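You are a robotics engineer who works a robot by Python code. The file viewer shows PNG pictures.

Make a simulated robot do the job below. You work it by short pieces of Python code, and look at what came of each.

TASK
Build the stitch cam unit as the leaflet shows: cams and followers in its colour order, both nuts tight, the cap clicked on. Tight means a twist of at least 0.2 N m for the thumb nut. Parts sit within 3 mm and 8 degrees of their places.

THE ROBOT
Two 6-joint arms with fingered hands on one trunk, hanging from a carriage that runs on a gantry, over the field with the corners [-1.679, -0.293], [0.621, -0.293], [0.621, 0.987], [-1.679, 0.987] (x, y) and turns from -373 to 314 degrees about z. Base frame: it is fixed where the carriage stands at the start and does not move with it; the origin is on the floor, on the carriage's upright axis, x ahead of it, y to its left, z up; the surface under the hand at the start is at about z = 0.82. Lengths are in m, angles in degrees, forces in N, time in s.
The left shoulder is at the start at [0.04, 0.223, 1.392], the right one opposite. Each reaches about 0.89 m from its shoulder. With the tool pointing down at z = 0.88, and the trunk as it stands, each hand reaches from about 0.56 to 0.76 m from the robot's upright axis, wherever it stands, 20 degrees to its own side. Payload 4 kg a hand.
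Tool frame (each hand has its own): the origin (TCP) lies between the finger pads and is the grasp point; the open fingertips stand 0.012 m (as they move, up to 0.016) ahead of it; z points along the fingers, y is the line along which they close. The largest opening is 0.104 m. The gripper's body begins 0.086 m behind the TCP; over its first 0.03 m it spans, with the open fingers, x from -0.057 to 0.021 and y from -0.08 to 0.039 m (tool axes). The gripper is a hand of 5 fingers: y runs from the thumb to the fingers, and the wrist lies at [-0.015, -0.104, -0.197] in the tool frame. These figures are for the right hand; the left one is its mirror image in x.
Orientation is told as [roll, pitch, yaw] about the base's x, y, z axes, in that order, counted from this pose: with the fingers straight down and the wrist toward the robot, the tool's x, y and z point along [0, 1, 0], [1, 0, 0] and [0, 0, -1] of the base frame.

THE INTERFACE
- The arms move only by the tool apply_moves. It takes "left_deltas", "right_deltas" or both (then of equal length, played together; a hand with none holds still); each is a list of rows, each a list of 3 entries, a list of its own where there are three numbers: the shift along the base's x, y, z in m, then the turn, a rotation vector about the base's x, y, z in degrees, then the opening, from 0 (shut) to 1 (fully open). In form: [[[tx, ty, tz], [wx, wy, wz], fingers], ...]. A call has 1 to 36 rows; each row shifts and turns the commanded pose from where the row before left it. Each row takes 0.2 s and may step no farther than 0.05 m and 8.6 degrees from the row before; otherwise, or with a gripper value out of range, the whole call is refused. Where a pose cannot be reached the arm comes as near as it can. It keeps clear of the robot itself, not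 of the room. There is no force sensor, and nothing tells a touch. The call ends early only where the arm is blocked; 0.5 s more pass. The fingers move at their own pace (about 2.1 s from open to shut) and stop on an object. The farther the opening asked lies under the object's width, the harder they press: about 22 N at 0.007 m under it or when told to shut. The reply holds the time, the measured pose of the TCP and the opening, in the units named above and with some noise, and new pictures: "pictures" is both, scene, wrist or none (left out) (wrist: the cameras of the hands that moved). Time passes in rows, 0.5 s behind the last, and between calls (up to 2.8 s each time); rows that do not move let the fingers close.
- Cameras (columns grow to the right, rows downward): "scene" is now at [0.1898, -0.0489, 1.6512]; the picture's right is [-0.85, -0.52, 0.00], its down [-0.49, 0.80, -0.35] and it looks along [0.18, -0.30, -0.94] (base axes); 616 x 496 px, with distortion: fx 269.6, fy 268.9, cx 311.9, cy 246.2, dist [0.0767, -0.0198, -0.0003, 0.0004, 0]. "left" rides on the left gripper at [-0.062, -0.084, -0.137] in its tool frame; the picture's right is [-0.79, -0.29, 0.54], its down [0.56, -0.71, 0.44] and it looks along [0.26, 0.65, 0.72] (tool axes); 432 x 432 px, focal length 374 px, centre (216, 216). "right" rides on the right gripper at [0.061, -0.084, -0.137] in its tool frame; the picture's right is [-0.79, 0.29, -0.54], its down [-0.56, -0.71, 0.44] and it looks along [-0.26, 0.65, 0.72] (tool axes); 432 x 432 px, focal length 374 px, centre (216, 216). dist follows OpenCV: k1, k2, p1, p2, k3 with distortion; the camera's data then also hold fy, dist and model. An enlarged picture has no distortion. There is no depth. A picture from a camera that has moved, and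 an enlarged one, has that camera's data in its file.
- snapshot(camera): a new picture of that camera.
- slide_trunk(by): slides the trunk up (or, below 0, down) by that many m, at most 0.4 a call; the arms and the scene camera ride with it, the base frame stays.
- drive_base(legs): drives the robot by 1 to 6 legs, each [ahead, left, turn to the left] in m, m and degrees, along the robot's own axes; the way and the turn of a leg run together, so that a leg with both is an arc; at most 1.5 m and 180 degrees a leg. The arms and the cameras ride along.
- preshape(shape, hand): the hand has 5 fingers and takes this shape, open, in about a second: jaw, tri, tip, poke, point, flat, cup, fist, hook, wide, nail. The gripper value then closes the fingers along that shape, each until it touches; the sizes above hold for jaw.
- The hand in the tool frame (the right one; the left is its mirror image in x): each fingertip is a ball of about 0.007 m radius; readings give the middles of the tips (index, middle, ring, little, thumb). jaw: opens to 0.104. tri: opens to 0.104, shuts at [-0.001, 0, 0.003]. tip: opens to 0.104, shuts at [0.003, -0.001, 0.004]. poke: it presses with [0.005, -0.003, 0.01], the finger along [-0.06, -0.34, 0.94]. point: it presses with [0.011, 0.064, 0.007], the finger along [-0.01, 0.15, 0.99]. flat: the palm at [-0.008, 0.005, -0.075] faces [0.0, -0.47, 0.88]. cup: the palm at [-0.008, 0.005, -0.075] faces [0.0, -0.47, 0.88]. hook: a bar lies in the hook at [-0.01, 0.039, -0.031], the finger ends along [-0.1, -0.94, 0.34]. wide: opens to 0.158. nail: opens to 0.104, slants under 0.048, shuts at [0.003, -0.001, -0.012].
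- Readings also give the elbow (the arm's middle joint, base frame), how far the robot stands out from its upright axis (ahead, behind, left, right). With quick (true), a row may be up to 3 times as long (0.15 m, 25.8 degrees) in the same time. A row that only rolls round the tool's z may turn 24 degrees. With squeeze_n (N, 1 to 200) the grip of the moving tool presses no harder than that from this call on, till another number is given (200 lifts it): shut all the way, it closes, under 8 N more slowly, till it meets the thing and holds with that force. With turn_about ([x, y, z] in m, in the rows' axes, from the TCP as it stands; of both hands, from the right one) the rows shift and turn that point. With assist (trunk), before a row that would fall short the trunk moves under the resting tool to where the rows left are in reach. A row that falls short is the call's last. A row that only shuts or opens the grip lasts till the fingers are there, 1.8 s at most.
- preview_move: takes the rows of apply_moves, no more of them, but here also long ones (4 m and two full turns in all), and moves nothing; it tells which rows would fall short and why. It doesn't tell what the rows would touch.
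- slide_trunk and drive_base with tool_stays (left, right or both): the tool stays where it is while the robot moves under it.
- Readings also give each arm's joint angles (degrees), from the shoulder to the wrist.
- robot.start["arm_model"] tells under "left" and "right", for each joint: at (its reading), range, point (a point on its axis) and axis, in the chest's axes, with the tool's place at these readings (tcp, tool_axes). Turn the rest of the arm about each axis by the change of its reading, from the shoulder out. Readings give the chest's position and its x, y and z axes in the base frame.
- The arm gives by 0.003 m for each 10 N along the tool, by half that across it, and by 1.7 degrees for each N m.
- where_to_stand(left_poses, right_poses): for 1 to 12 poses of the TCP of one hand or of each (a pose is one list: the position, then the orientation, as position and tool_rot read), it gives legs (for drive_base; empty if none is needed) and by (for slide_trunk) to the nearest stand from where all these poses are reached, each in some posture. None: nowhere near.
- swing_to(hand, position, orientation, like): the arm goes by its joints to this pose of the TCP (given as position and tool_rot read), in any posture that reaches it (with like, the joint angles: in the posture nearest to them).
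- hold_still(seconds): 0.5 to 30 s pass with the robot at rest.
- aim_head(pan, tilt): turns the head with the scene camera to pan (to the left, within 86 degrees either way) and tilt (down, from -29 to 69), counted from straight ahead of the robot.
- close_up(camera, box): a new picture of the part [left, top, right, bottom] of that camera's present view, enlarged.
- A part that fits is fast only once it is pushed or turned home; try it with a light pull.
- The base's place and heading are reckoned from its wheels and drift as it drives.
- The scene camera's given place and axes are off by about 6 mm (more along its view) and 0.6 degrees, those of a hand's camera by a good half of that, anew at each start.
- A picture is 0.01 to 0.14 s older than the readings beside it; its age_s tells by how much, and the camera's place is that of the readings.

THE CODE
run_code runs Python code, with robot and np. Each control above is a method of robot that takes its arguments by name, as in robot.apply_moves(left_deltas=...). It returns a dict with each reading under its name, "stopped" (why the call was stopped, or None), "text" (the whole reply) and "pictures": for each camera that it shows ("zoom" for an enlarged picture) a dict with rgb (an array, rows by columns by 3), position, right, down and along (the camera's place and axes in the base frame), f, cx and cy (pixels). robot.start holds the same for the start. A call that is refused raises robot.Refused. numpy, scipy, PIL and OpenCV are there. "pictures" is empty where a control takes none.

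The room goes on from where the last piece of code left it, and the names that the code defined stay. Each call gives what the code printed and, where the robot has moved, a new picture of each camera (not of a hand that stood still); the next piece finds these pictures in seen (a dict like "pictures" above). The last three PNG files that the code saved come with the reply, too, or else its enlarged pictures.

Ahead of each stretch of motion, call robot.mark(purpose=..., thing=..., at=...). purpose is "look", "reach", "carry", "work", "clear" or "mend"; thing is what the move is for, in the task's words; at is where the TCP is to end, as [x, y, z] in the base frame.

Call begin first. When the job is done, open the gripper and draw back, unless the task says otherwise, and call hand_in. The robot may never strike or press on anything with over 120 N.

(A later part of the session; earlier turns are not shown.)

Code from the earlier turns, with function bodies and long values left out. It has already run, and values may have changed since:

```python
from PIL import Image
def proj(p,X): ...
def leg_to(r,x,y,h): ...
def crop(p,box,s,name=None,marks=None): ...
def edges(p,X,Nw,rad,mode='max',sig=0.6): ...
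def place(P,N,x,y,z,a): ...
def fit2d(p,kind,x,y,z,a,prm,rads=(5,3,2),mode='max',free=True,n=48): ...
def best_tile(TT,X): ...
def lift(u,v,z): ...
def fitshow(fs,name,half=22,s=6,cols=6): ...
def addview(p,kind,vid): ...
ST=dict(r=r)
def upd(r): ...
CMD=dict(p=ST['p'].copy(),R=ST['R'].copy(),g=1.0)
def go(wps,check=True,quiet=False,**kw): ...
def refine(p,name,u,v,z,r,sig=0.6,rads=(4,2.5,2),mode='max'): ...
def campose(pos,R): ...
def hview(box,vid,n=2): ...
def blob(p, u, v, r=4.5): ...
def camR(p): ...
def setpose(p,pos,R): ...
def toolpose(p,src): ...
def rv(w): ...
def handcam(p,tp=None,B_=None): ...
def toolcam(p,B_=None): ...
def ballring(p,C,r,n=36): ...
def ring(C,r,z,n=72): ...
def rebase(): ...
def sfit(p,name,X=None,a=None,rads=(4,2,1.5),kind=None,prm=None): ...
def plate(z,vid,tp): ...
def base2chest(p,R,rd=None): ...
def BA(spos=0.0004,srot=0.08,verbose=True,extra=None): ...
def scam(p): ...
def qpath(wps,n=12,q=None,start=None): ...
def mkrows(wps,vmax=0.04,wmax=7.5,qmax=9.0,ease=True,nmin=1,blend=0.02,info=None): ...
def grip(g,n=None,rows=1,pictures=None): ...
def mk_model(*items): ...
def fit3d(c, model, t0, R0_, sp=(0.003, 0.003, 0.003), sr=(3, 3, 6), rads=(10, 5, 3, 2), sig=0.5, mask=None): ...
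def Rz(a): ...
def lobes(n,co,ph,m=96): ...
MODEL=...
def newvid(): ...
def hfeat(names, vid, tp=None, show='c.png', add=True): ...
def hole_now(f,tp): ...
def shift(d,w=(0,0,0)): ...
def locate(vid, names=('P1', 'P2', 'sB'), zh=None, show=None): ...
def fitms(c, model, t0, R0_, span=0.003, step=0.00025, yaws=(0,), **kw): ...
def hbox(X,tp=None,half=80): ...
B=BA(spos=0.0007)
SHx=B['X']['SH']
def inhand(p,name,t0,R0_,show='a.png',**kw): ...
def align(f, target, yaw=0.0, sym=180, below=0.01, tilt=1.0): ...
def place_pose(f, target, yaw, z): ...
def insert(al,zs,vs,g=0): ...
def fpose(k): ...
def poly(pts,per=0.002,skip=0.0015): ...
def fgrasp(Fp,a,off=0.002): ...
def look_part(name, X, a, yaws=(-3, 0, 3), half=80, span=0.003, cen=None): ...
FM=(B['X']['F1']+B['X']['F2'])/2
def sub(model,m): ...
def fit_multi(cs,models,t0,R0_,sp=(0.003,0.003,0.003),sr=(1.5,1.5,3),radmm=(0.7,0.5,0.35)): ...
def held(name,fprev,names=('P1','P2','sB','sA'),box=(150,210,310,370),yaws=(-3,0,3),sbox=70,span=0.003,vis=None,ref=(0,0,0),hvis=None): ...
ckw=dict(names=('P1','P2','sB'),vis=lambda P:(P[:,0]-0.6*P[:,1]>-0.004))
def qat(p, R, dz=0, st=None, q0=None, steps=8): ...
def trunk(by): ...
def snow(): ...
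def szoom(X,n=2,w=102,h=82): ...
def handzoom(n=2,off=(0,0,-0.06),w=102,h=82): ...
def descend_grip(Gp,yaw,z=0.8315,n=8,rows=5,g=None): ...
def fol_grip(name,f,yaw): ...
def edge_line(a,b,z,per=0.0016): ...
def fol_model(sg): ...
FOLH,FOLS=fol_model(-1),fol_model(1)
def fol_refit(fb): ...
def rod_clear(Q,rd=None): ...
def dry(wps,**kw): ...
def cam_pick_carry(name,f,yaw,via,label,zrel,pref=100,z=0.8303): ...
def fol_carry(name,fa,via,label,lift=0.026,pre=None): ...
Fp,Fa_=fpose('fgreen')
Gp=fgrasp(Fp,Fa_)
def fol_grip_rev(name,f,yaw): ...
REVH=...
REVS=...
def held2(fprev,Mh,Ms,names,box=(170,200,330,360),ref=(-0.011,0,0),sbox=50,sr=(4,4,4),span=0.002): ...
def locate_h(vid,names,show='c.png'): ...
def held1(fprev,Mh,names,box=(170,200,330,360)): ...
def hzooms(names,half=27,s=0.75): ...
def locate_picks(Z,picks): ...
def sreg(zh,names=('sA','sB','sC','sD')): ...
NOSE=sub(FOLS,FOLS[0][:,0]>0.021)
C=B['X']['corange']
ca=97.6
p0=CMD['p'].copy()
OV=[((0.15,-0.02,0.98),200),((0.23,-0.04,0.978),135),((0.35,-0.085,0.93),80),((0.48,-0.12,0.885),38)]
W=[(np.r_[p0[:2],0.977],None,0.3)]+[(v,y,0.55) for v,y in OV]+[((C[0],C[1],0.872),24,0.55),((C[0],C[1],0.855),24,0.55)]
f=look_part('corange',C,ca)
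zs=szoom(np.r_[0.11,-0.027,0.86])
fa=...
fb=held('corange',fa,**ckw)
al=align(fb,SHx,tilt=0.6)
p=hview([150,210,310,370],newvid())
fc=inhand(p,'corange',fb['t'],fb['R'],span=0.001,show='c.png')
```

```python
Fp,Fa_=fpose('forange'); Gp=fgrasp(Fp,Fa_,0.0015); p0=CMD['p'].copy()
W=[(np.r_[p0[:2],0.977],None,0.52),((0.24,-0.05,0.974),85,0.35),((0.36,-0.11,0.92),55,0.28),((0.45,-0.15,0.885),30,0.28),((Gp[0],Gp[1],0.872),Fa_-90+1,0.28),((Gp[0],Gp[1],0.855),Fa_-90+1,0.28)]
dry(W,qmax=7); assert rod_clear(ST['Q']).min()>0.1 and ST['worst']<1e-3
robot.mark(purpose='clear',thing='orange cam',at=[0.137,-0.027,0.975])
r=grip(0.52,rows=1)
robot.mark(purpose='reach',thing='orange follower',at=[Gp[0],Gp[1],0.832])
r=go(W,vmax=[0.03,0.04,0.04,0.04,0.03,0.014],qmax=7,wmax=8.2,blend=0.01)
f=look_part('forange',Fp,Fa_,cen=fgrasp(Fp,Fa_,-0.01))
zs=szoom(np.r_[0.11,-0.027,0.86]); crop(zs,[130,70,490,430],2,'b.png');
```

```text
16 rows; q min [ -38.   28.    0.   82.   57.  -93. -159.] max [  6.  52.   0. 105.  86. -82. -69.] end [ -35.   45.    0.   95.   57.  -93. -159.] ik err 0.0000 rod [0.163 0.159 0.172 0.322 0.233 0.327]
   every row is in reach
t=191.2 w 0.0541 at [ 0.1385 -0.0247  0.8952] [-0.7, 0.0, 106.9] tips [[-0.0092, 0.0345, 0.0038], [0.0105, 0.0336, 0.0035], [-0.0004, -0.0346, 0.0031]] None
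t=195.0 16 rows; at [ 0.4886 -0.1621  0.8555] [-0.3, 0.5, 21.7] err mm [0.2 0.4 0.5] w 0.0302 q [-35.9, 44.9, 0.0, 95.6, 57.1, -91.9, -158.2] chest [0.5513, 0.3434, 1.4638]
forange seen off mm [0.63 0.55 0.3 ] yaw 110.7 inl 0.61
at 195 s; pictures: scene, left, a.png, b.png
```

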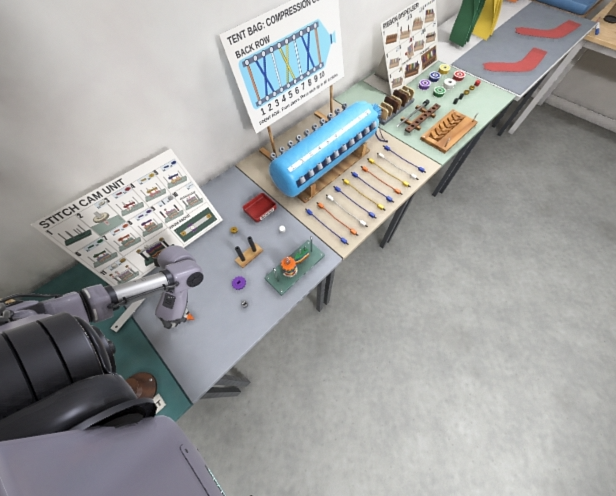

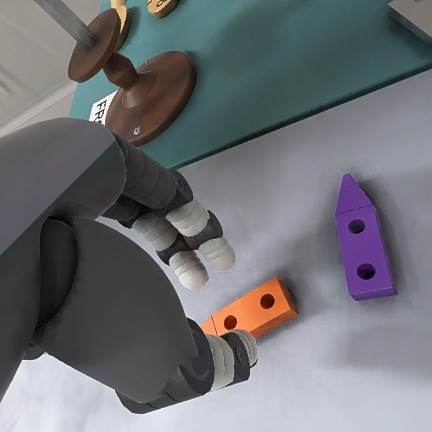

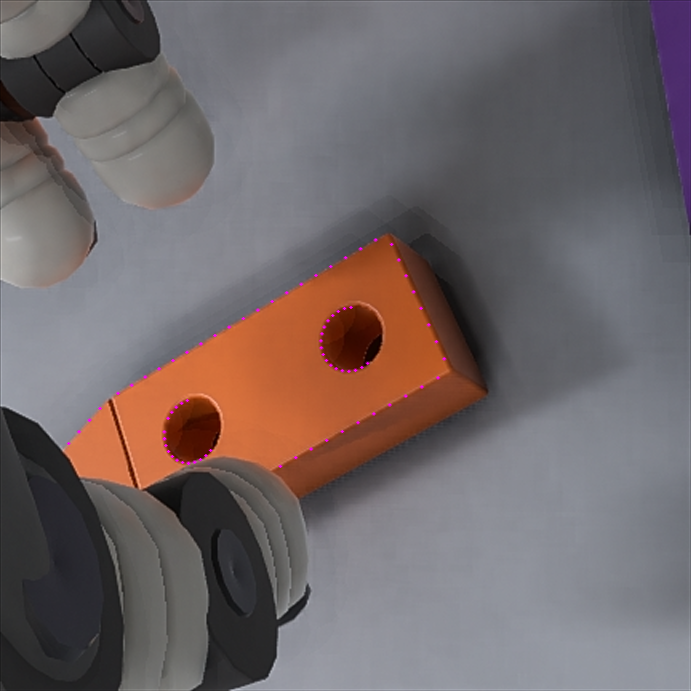

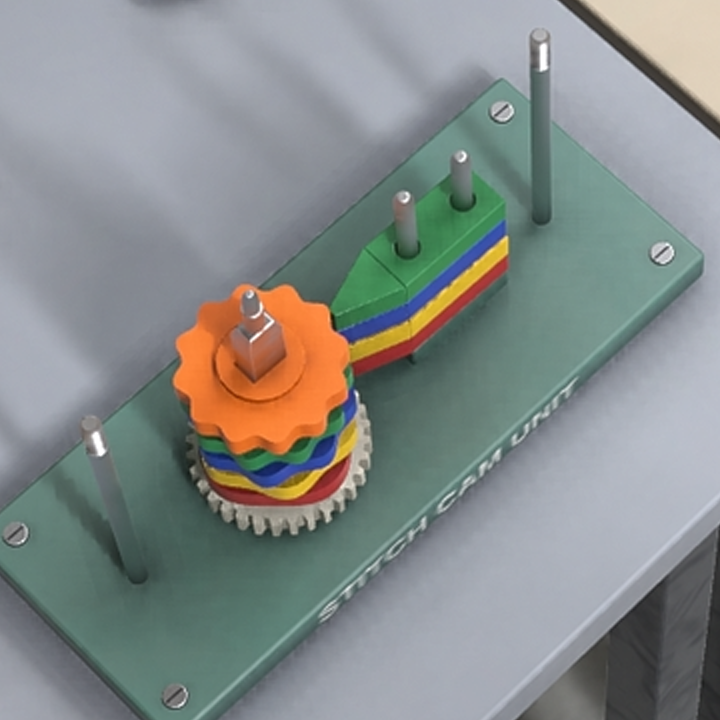

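```python
fa=fol_grip_rev('forange',f,f['a']-90+0.5); p0=CMD['p'].copy()
robot.mark(purpose='carry',thing='orange follower',at=[0.072,-0.027,0.9])
r=go([(p0+[0,0,0.026],None,0)],vmax=0.01,ease=False); assert r['left_gripper_width']>0.009
W=[((0.44,-0.14,0.89),35,0),((0.34,-0.09,0.935),85,0),((0.25,-0.04,0.975),135,0),((0.215,-0.025,0.98),163,0)]
r=go(W,vmax=0.04,qmax=7,wmax=8.2,blend=0.012)
fb=held2(fa,REVH,REVS,('sB','sD'))
```

```text
t=196.1 4 rows; at [ 0.4883 -0.1613  0.8322] [-0.2, 0.5, 21.3] err mm [-0.6  0.8  0.7] w 0.0303 q [-31.8, 40.1, 0.0, 89.8, 52.1, -92.8, -162.7] chest [0.5513, 0.3435, 1.4638]
t=198.1 w 0.0139 at [ 0.4887 -0.1614  0.8325] [-0.2, 0.5, 21.3] tips [[-0.0064, 0.0135, 0.0041], [0.0102, 0.0121, 0.0038], [-0.0001, -0.0151, 0.0028]] None
in tool [-2.2 -0.3  0.5] [-0.1  0.4 -0.   0.3  0.2  2.9] 0.7710843373493976
t=199.1 3 rows; at [ 0.4891 -0.1616  0.8581] [-0.3, 0.5, 21.3] err mm [0.2 0.5 0.6] w 0.0139 q [-36.3, 45.4, 0.0, 96.5, 57.2, -92.0, -157.9] chest [0.5513, 0.3434, 1.4638]
t=203.6 20 rows; at [ 0.2152 -0.0276  0.9812] [-0.4, 0.4, 163.2] err mm [ 0.2 -2.6  1.2] w 0.0139 q [-30.8, 40.9, 0.0, 123.1, 32.0, -49.1, 4.6] chest [0.5513, 0.3434, 1.4638]
in tool [-2.5  -0.55  0.16] change [-0.3  0.3  0.4 -0.2  1.3 -0.2] inl 0.83
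  sB off mm [-0.29 -2.76] r 3.46 inl 0.44 REJECTED
  sD off mm [-0.9  -3.11] r 3.47 inl 1.00 
  true-read mm [-0.17  2.14 -0.3 ] [ 0.01 -0.06 -0.2 ] n 1 4 scene shift px [-0.7 -1.1] max res 14.6
  head camera: shift [-0.67  0.23] inl 0.99 rays miss by mm 0.62 crossing moves it [ 0.15  0.26 -0.08]
  joint fit moves it by [-0.01 -0.19  0.25] [-0.31 -0.04  0.17] inl [0.76, 0.45]
  in tool now [-2.61 -0.67 -0.  ] rpy in base [   0.2    1.4 -104.7]
at 204 s; pictures: scene, left, b.png, a.png
```

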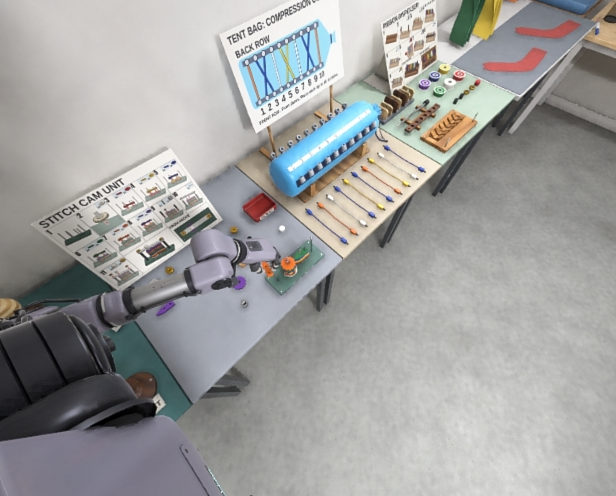

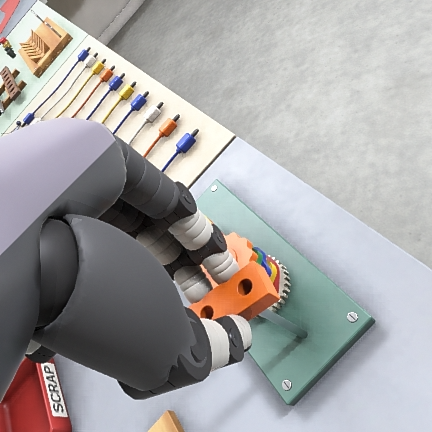

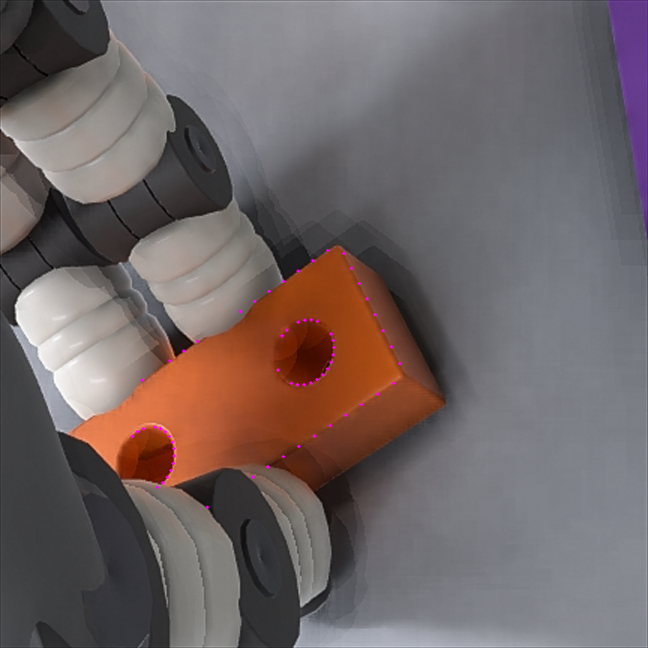

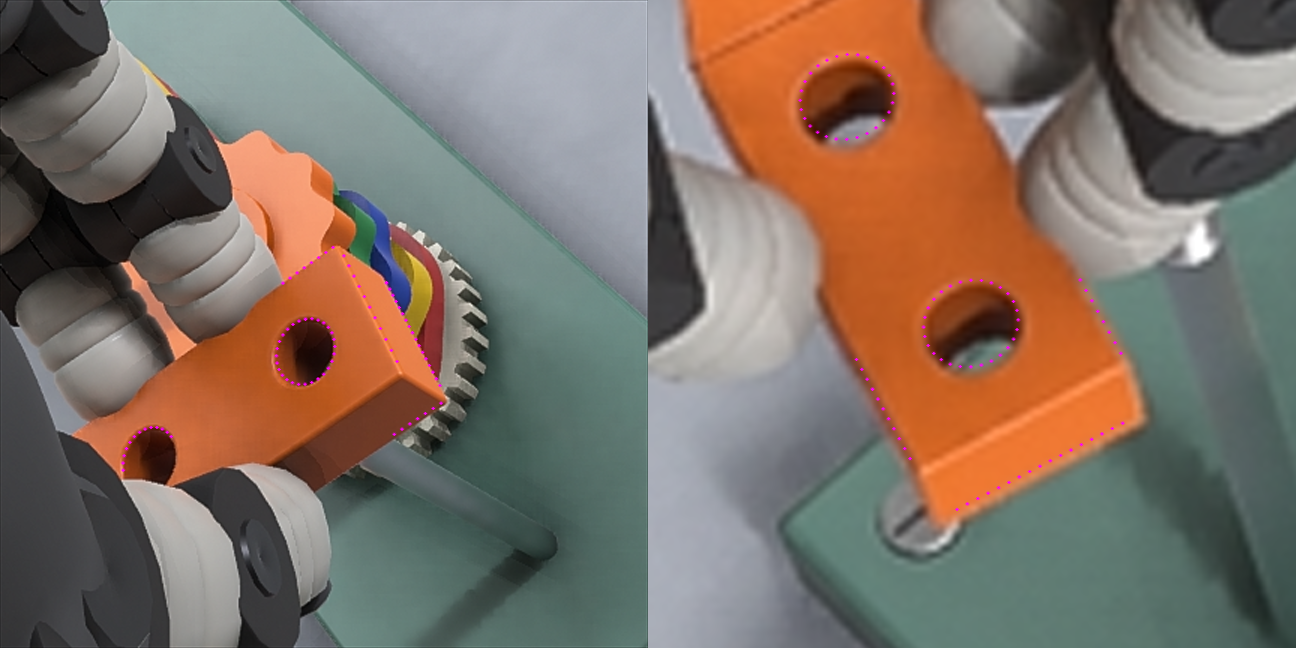

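```python
pp,a=place_pose(fb,FM,0,0.940); a=a%360; pp=pp+[0.001,-0.001,0]; print(pp,a)
W=[((0.17,-0.01,0.982),215,0),((0.10,-0.015,0.98),a-6,0),(np.r_[pp[:2],0.968],a,0),(pp,a,0)]
r=go(W,vmax=[0.04,0.04,0.03,0.015],qmax=7,wmax=8.2,blend=0.01)
p=hview([170,200,330,360],newvid()); c=toolcam(p); t,R,oks,v=fit_multi([c],[REVH],fb['t'],fb['R'],sp=(0.001,0.001,0.0002),sr=(0.7,0.7,1.5),radmm=(1.0,0.7,0.5,0.4))
print('in tool',(t*1e3).round(2),'change',(v[:3]*1e3).round(2),np.degrees(v[3:]).round(1),'inl %.2f'%oks[0].mean()); fc=dict(t=t,R=R,pic=p)
Z=hzooms(['P2','sC','P1','sD']); zh=handzoom(off=(0,0,-0.02),n=2)
```

```text
[ 0.0738 -0.0284  0.94  ] 267.7534642669028
t=207.5 17 rows; at [ 0.0741 -0.0288  0.9401] [-0.2, 0.3, -92.0] err mm [ 0.3 -0.4  0.1] w 0.0133 q [13.9, -1.1, 0.0, 75.2, -37.8, -87.6, 88.7] chest [0.5514, 0.3434, 1.4638]
in tool [-2.66 -0.97 -0.03] change [-0.06 -0.3  -0.03] [-0.2 -0.4 -1.3] inl 0.82
P2 predicted [216.9 219.1]
sC predicted [220.9 216.7]
P1 predicted [175.9 401.3]
sD predicted [468.9 218.6]
at 207 s; pictures: scene, left, a.png
```

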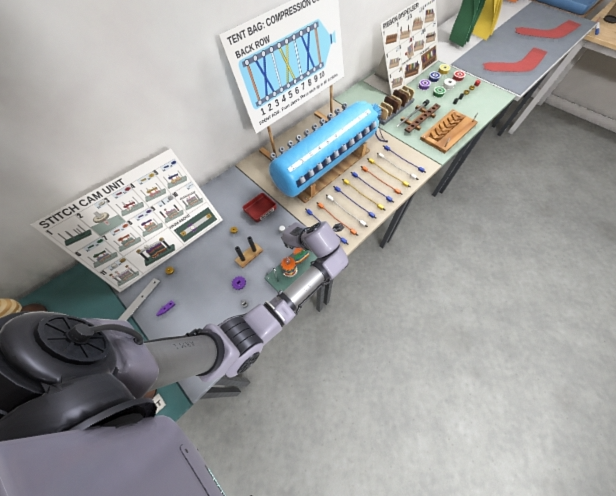

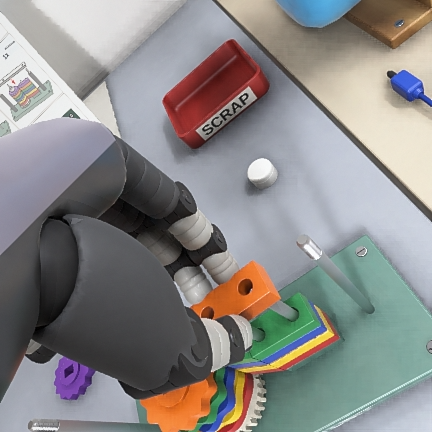

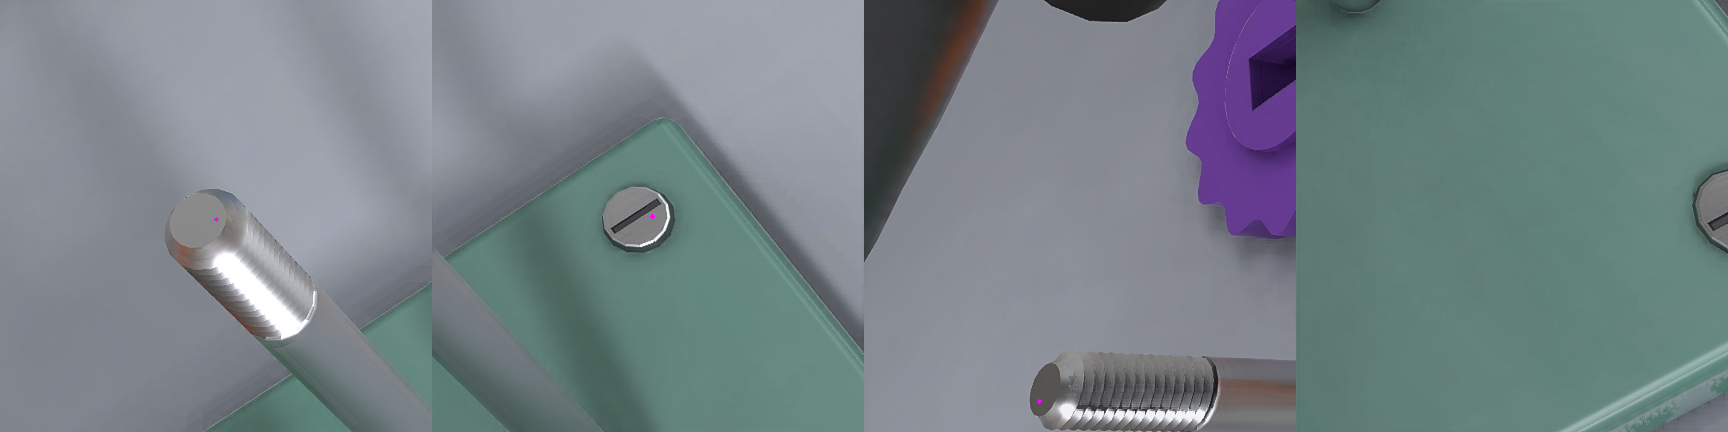

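```python
fc['tp']=locate_picks(Z,dict(P2=(197.5,221.5,2),sC=(636.5-432,216.5,2),P1=(1045-864,389.5,2))); fc['T'],fc['RR']=hole_now(fc,fc['tp'])
cs=sreg(zh); ch=handcam(fc['pic'],fc['tp']); al=align(fc,FM,sym=360,tilt=0.4)
t2,R2,oks,v=fit_multi([ch,cs],[REVH,sub(FOLS,FOLS[0][:,0]>0.018)],fc['T'],fc['RR'],sp=(0.002,0.002,0.001),sr=(3,3,3),radmm=(1.0,0.8,0.6,0.4)); print((v[:3]*1e3).round(2),np.degrees(v[3:]).round(2),[o.mean() for o in oks])
u,w=proj(cs,t2+[0.025,0,0]).round()
Image.fromarray(np.hstack([crop(fc['pic'],[0,0,432,432],1.5,marks=proj(ch,t2+REVH[0]@R2.T)),crop(cs,[u-50,w-50,u+50,w+50],6.48+1e-6,marks=proj(cs,t2+NOSE[0]@R2.T))])).save('b.png')
fd=dict(fc); fd['T'],fd['RR']=t2,R2; al=align(fd,FM,sym=360,tilt=0.4)
assert np.linalg.norm(v[:2])<0.001
r=insert(al,[0.933,0.921,0.899],[0.004,0.006,0.011])
p=hview([170,200,330,360],newvid()); crop(p,[0,0,432,432],1.5,'a.png');
```

```text
true-read mm [-1.31  1.55  1.39] [ 0.04  0.   -0.01] sd [0.13 0.15 0.23] res [-0.  -0.2  0.5  0.2 -0.2  0.1]
  scene reg [-0.5 -0.5] 1
  off mm [-0.31  0.4 ] yaw 1.5 tilt [ 0.1 -0.6] lower face z 0.9315
[ 0.09 -0.08 -0.15] [-0.17  0.5  -0.34] [np.float64(0.7976190476190477), np.float64(0.40625)]
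  off mm [-0.3  0.3] yaw 1.2 tilt [ 0.1 -0.8] lower face z 0.9314
t=209.0 6 rows; at [ 0.0729 -0.0298  0.901 ] [0.5, 0.2, -93.1] err mm [-1. -1.  2.] w 0.0133 q [14.4, -0.9, 0.0, 66.9, -38.1, -81.4, 92.3] chest [0.5512, 0.3433, 1.4639]
at 209 s; pictures: scene, left, b.png, a.png
```

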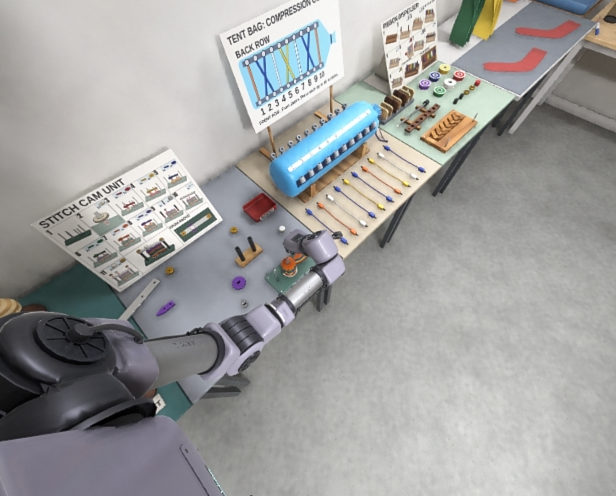

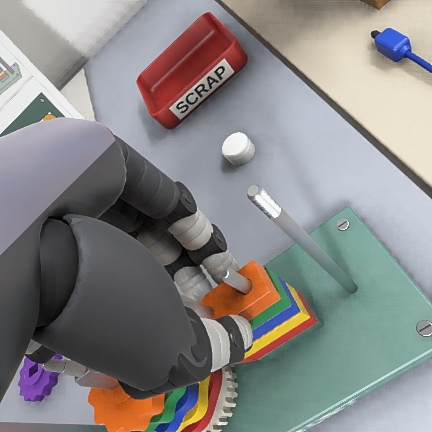

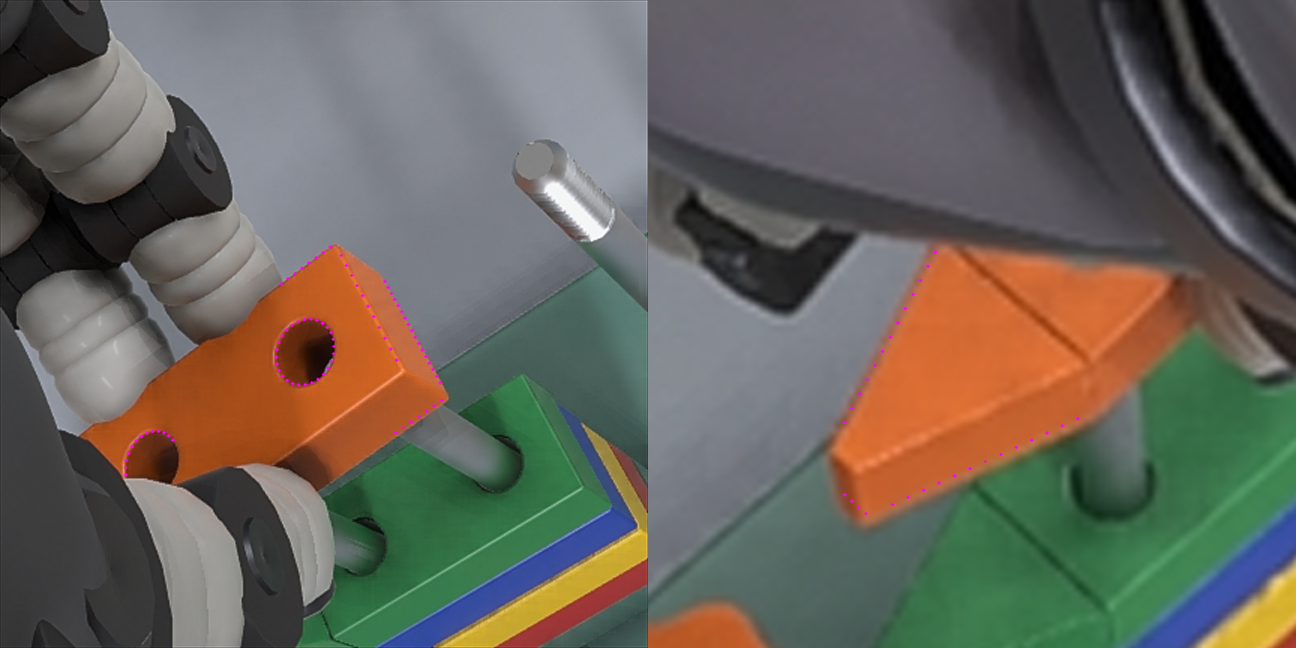

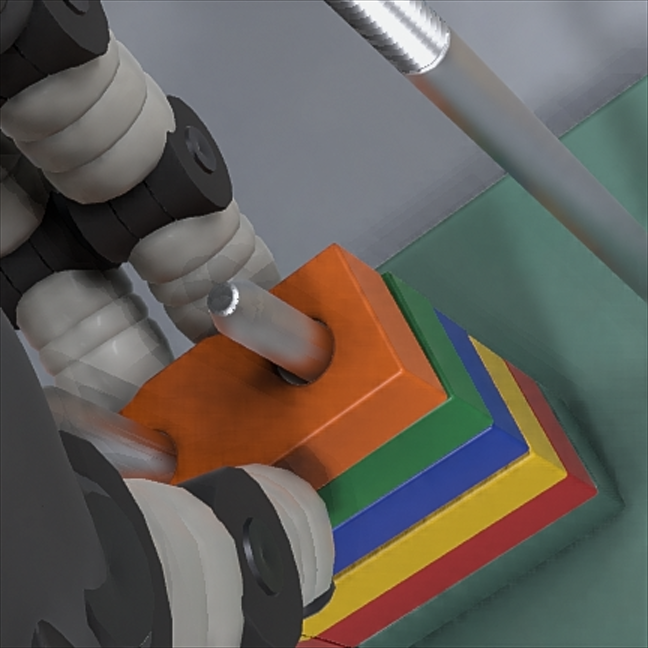

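```python
C=B['X']['cpurple']; ca=0.7; p0=CMD['p'].copy()
W=[(np.r_[p0[:2],0.977],None,0.3),((0.16,-0.035,0.98),200,0.55),((0.255,-0.09,0.972),140,0.55),((C[0],C[1],0.935),116,0.55),((C[0],C[1],0.855),116,0.55)]
dry(W,qmax=7); assert rod_clear(ST['Q']).min()>0.1 and ST['worst']<1e-3
robot.mark(purpose='clear',thing='orange follower',at=[0.072,-0.027,0.975])
r=grip(0.27,rows=1)
robot.mark(purpose='reach',thing='purple cam',at=[C[0],C[1],0.831])
r=go(W,vmax=[0.03,0.04,0.04,0.03,0.025],qmax=7,wmax=8.2,blend=0.01)
f=look_part('cpurple',C,ca)
zs=szoom(np.r_[0.11,-0.027,0.86]); crop(zs,[130,70,490,430],2,'b.png');
```

```text
29 rows; q min [-47.  -1.   0.  66. -38. -92. -89.] max [ 14.  76.   0. 119. 105. -19.  92.] end [-22.  48.   0.  86.  91. -57. -89.] ik err 0.0000 rod [0.115 0.115 0.192 0.357 0.39  0.33 ]
   every row is in reach
t=210.4 w 0.029 at [ 0.0755 -0.0292  0.8993] [0.5, 0.3, -93.1] tips [[-0.0063, 0.0209, 0.004], [0.01, 0.0208, 0.004], [-0.0004, -0.0231, 0.0025]] None
t=216.7 29 rows; at [ 0.2947 -0.1234  0.856 ] [-0.2, 0.1, 116.0] err mm [ 0.3 -1.   1. ] w 0.0559 q [-22.1, 48.2, 0.0, 85.6, 91.2, -57.5, -89.0] chest [0.5514, 0.3434, 1.4638]
cpurple seen off mm [-0.77  0.17 -0.45] yaw 0.6 inl 0.80
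at 217 s; pictures: scene, left, a.png, b.png
```

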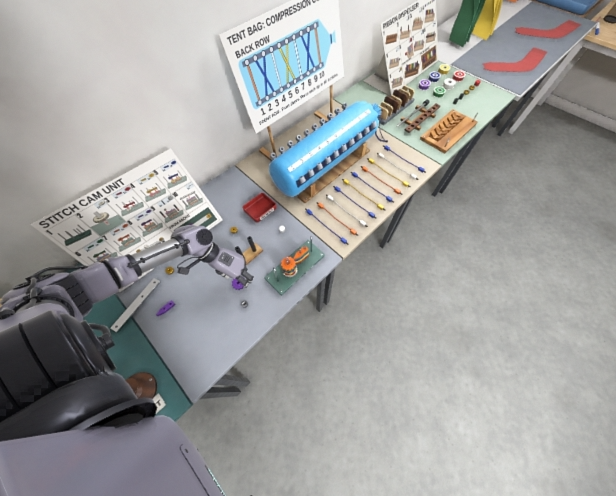

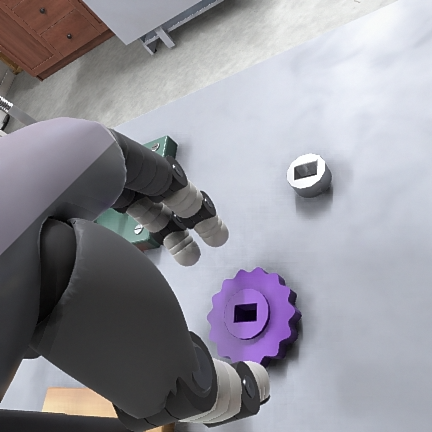

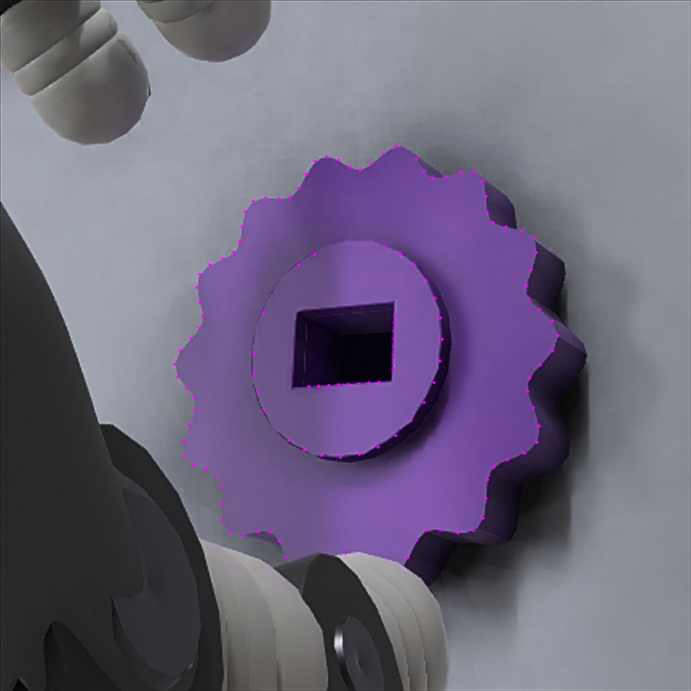

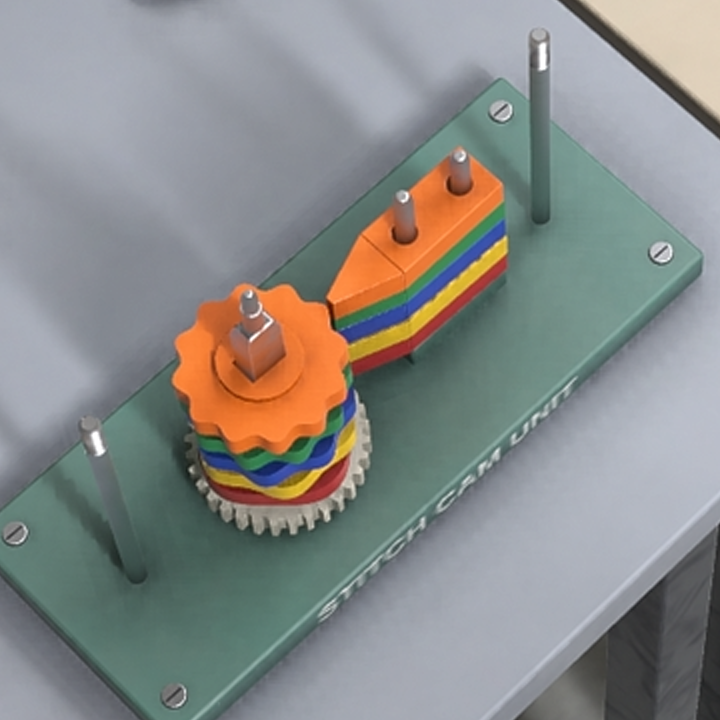

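```python
COL=hview([270,137,350,217],newvid(),3); COLtp=(ST['p']+(C-f['t']),ST['R'].copy()); crop(COL,[0,0,432,432],1.5,'c.png')
fa=cam_pick_carry('cpurple',f,116,[((0.288,-0.11,0.92),116),((0.245,-0.07,0.975),None)],'purple cam',0.907)
fb=held('cpurple',fa,**ckw); al=align(fb,SHx,tilt=0.6)
```

```text
t=217.8 4 rows; at [ 0.294  -0.1227  0.8319] [-0.1, 0.1, 116.0] err mm [ 0.3 -0.5  1.6] w 0.0564 q [-18.0, 43.8, 0.0, 79.5, 88.4, -59.8, -92.8] chest [0.5514, 0.3434, 1.4639]
t=219.7 w 0.0429 at [ 0.2938 -0.1227  0.8315] [-0.1, 0.1, 116.0] tips [[-0.0077, 0.0294, 0.0041], [0.0099, 0.0267, 0.0042], [0.0005, -0.0296, 0.0029]] None
cpurple in tool: t [-1.39  0.33 -0.7 ] change [ 1.22  0.44  0.99 -0.97  1.18  0.73] sd [0.2  0.11 0.33 0.33 0.34 0.18] inl 0.63
[ 0.1368 -0.0276  0.9593] 114.62904552741786
t=220.8 3 rows; at [ 0.2939 -0.1238  0.8566] [-0.1, 0.2, 116.0] err mm [ 0.2 -1.6  0.3] w 0.0428 q [-22.2, 48.3, 0.0, 85.9, 91.0, -57.4, -88.6] chest [0.5513, 0.3435, 1.4638]
t=223.4 11 rows; at [ 0.1369 -0.0295  0.9614] [-0.5, 0.1, 114.8] err mm [ 0.1 -1.9  2.1] w 0.0425 q [0.7, 35.2, 0.0, 96.9, 68.2, -79.2, -63.2] chest [0.5513, 0.3434, 1.4638]
cpurple in tool [-0.78  0.58 -0.17] change [-0.6 -0.  -0.5  0.2 -0.1 -0.7] inl 0.62
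  P1 off mm [-0.76 -0.53] r 1.99 inl 1.00 
  P2 off mm [-3.31  1.93] r 2.10 inl 0.00 REJECTED
  sB off mm [-0.98 -0.23] r 3.48 inl 0.75 
  true-read mm [ 0.63  0.71 -0.56] [-0.08 -0.09 -0.04] n 2 4 scene shift px [-0.2 -0.7] max res 0.5
  head camera: shift [-0.13  0.42] inl 0.82 rays miss by mm 0.06 crossing moves it [-0.3   0.19 -0.52]
  joint fit moves it by [ 0.01 -0.02  0.02] [ 0.52  0.01 -0.17] inl [0.6, 0.77]
  off mm [ 0.31 -1.1 ] yaw -0.7 tilt [ 0.1 -0.4] lower face z 0.9505
at 223 s; pictures: scene, left, c.png, b.png, a.png
```

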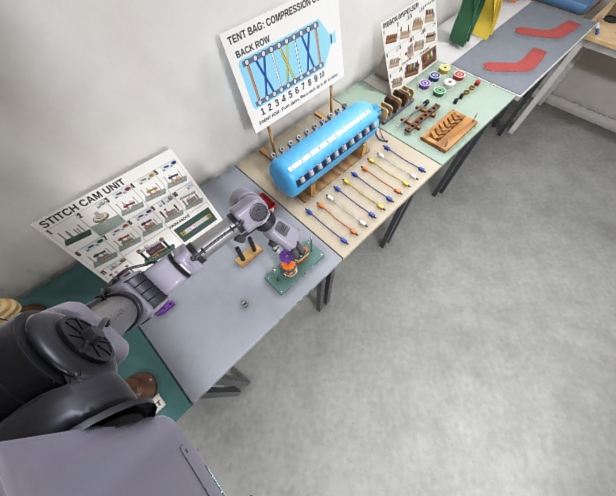

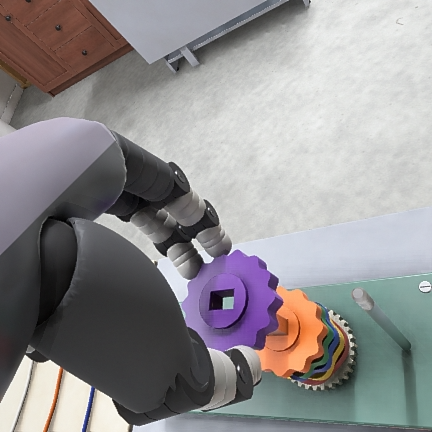

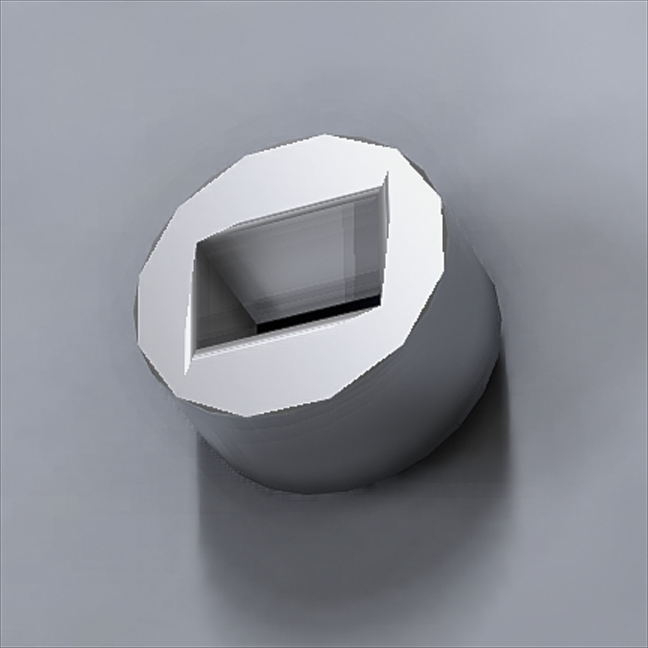

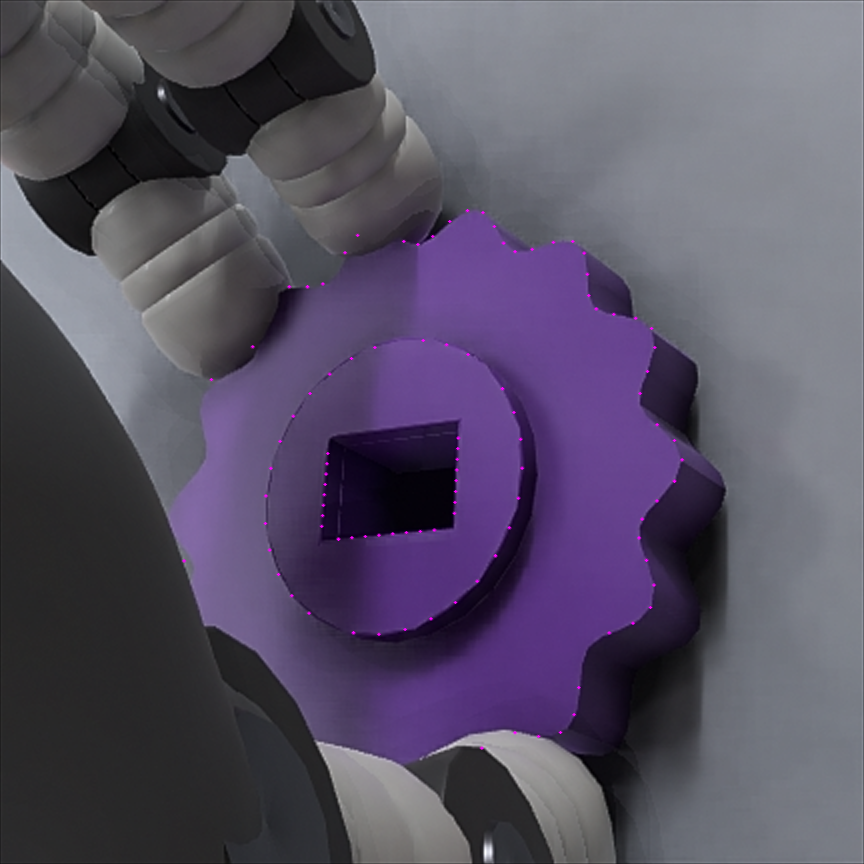

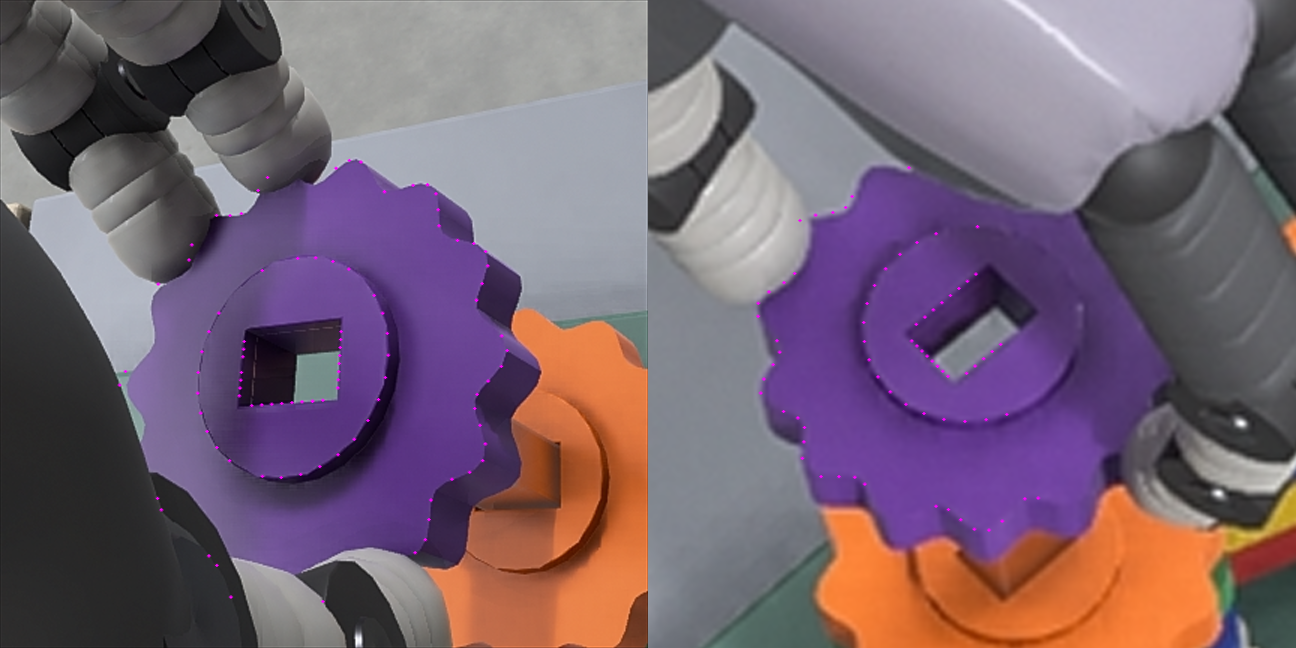

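```python
r=insert(al,[0.936,0.921,0.9055],[0.012,0.007,0.009])
p=hview([150,210,310,370],newvid()); fc=inhand(p,'cpurple',fb['t'],fb['R'],span=0.001,show='c.png')
assert ST['p'][2]<0.910 and fc['t'][2]>-0.003 and fc['inl']>0.45
Fp,Fa_=fpose('fpurple'); Gp=fgrasp(Fp,Fa_); p0=CMD['p'].copy()
W=[(np.r_[p0[:2],0.975],None,0.52),((0.235,-0.05,0.972),100,0.35),((0.34,-0.11,0.90),92,0.28),((0.45,-0.18,0.868),91,0.28),((Gp[0],Gp[1],0.860),Fa_+90,0.28),((Gp[0],Gp[1],0.853),Fa_+90,0.28)]
dry(W,qmax=6); assert rod_clear(ST['Q']).min()>0.1 and ST['worst']<1e-3
robot.mark(purpose='clear',thing='purple cam',at=[0.137,-0.027,0.975])
r=grip(0.52,rows=1)
robot.mark(purpose='reach',thing='purple follower',at=[Gp[0],Gp[1],0.832])
r=go(W,vmax=[0.03,0.04,0.04,0.035,0.025,0.012],qmax=6,blend=0.012)
f=look_part('fpurple',Fp,Fa_,cen=fgrasp(Fp,Fa_,0.01))
zs=szoom(np.r_[0.11,-0.027,0.86]); crop(zs,[130,70,490,430],2,'b.png');
```

```text
t=225.1 7 rows; at [ 0.1358 -0.0284  0.9099] [-0.2, 0.1, 115.1] err mm [-0.6 -1.9  4.4] w 0.0431 q [2.5, 29.9, 0.0, 87.5, 64.6, -76.8, -70.6] chest [0.5513, 0.3433, 1.464]
cpurple in tool: t [-1.33  0.55 -0.9 ] change [ 0.78  0.05  1.24 -0.37 -1.    0.67] sd [0.18 0.11 0.32 0.27 0.24 0.14] inl 0.66
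16 rows; q min [ -43.   29.    0.   69.   64.  -79. -140.] max [  3.  62.   0. 107. 117. -60. -61.] end [ -41.   59.    0.   69.  115.  -65. -140.] ik err 0.0000 rod [0.215 0.215 0.244 0.332 0.246 0.272]
   every row is in reach
t=226.6 w 0.0535 at [ 0.1374 -0.028   0.9078] [-0.5, 0.2, 115.2] tips [[-0.0097, 0.0341, 0.0041], [0.0099, 0.0335, 0.004], [-0.0002, -0.0355, 0.0029]] None
t=230.5 17 rows; at [ 0.5111 -0.2221  0.8545] [-0.2, 0.5, 90.8] err mm [-0.8 -1.1  1.5] w 0.0287 q [-41.9, 59.7, 0.0, 70.0, 115.1, -64.6, -139.3] chest [0.5514, 0.3434, 1.4638]
fpurple seen off mm [-0.09  0.17 -0.61] yaw 1.4 inl 0.51
at 231 s; pictures: scene, left, c.png, a.png, b.png
```

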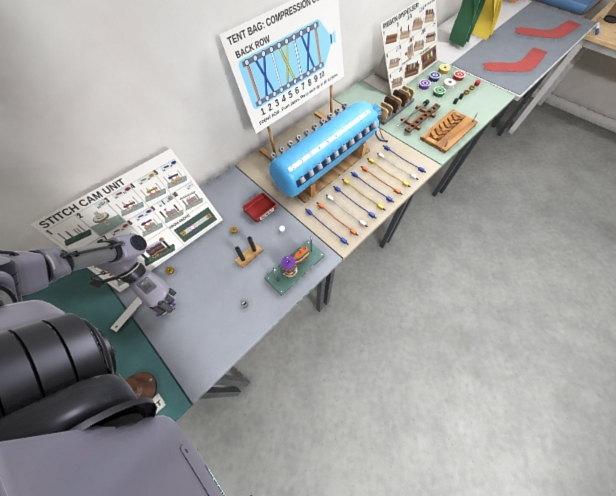

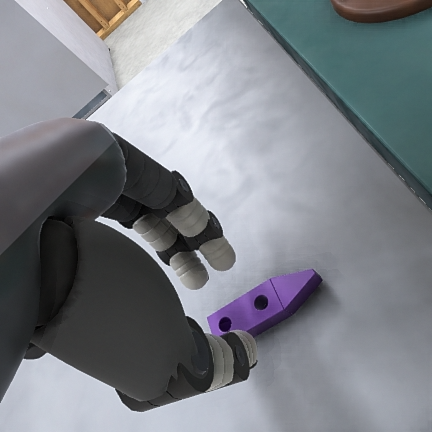

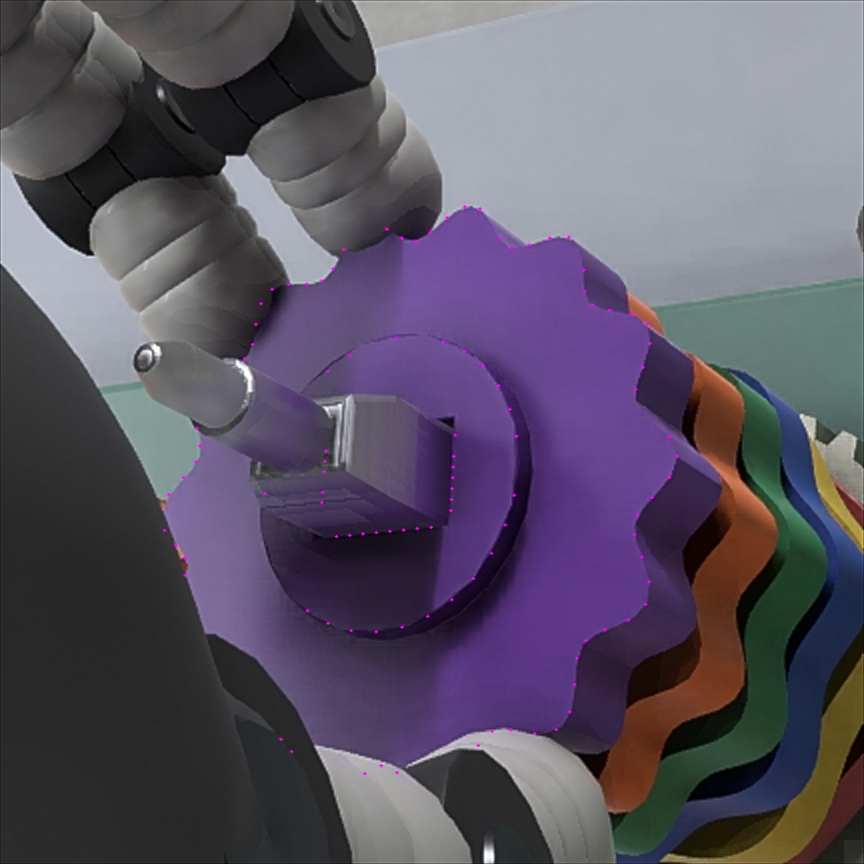

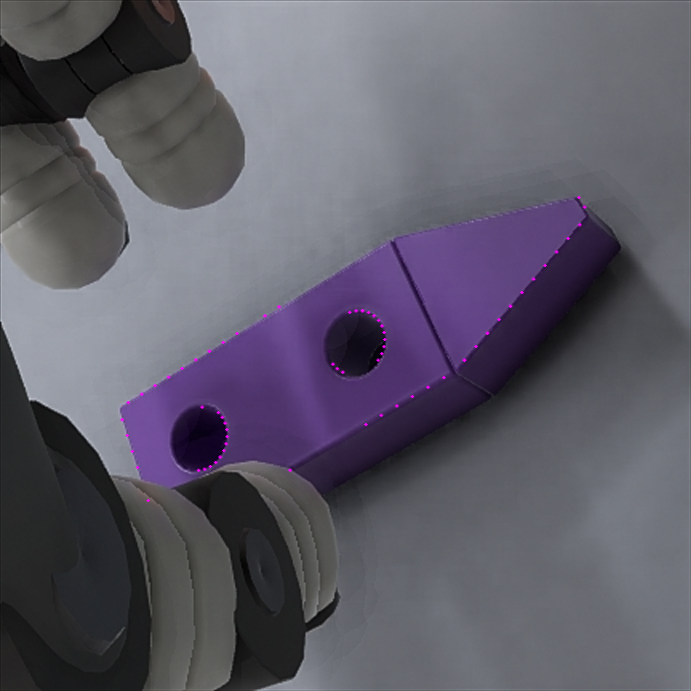

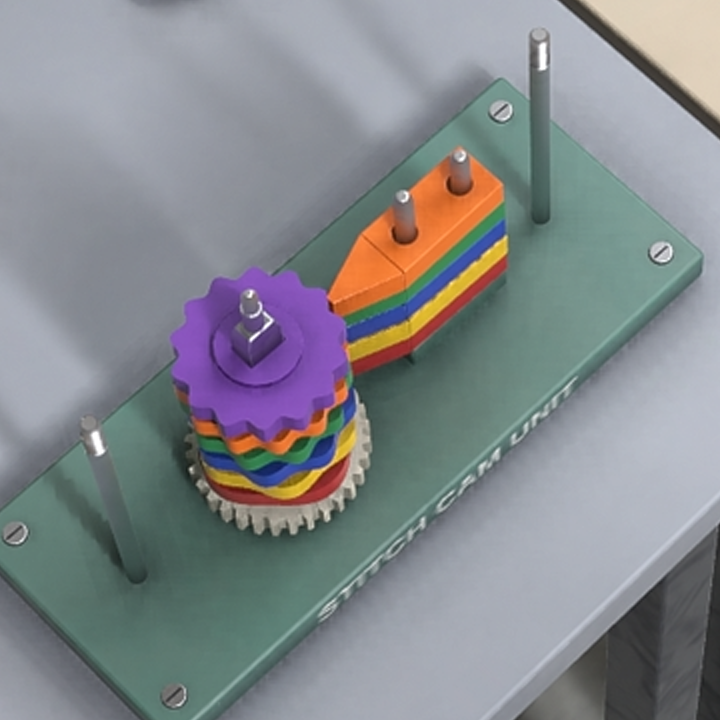

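```python
zs3=szoom(np.r_[0.11,-0.027,0.89],3); g=fit3d(sreg(zs3),MODEL['cpurple'],np.r_[SHx[:2],0.906],np.eye(3),sp=(0.0002,0.0002,0.004),sr=(0.3,0.3,2),rads=(3,2,1.5)); print('purple cam top',g['t'],g['inl'])
f['t']=f['t']+[0.0004,0.0005,0]
fa=fol_grip('fpurple',f,90+f['a'])
fc,al=fol_carry('fpurple',fa,[((0.45,-0.18,0.872),91),((0.34,-0.11,0.905),90),((0.245,-0.07,0.974),None),((0.11,-0.055,0.975),None)],'purple follower',lift=0.024)
```

```text
scene reg [-0.5 -0.6] 4
purple cam top [ 0.1374 -0.0267  0.9101] 0.86875
t=231.3 2 rows; at [ 0.5113 -0.2203  0.8333] [-0.2, 0.4, 91.3] err mm [-0.9 -0.   1.3] w 0.0287 q [-35.7, 54.7, 0.0, 64.3, 109.3, -67.9, -140.2] chest [0.5514, 0.3436, 1.4638]
t=233.4 w 0.0128 at [ 0.5113 -0.2205  0.8324] [-0.3, 0.4, 91.2] tips [[-0.0067, 0.0128, 0.0036], [0.0107, 0.0129, 0.0037], [-0.0008, -0.0152, 0.0032]] None
fpurple in tool: t [ 1.08 -0.24  0.51] change [ 0.04 -0.43 -0.01 -0.05 -0.13  2.67] sd [0.06 0.07 0.1  0.41 0.41 0.27] inl 0.52
[ 0.0718 -0.0264  0.94  ] 87.12460445738652
t=234.5 3 rows; at [ 0.5109 -0.22    0.8574] [-0.3, 0.4, 91.2] err mm [-1.3  0.3  1.4] w 0.0127 q [-43.3, 60.6, 0.0, 71.2, 116.5, -63.3, -138.9] chest [0.5514, 0.3435, 1.4638]
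t=238.6 18 rows; at [ 0.0741 -0.0268  0.9416] [-0.3, 0.3, 87.1] err mm [ 2.3 -0.4  1.6] w 0.0127 q [26.4, 22.6, 0.0, 64.1, 56.3, -99.8, -99.2] chest [0.5514, 0.3434, 1.4638]
fpurple in tool [ 1.21 -0.07  1.07] change [-0.1  0.2 -0.6 -2.4  0.7 -0.2] inl 0.70
  SH off mm [1.69 0.64] r 0.80 inl 0.90 REJECTED
  true-read mm [-1.32  0.04  0.34] [-0.   -0.01  0.  ] n 0 4 scene shift px [-0.5 -0.2] max res 0.5
  head camera: shift [-0.24 -0.14] inl 0.83 rays miss by mm 0.22 crossing moves it [-0.04 -0.12  0.24]
  joint fit moves it by [ 0.    0.42 -0.23] [-1.62  0.06 -1.39] inl [0.69, 0.75]
  start -4 -> [-3.2  1.2 -1.3] [ 0.2  -0.17  0.34] [0.63, 0.74]
  start 0 -> [-2.8  1.2 -1.3] [ 0.19 -0.17  0.33] [0.62, 0.75]
  start 4 -> [-1.9  1.1 -1.4] [ 0.16 -0.18  0.29] [0.59, 0.82]
  off mm [ 1.31 -0.35] yaw -1.4 tilt [ 1.5 -0.9] lower face z 0.9312
at 239 s; pictures: scene, left, b.png, a.png
```

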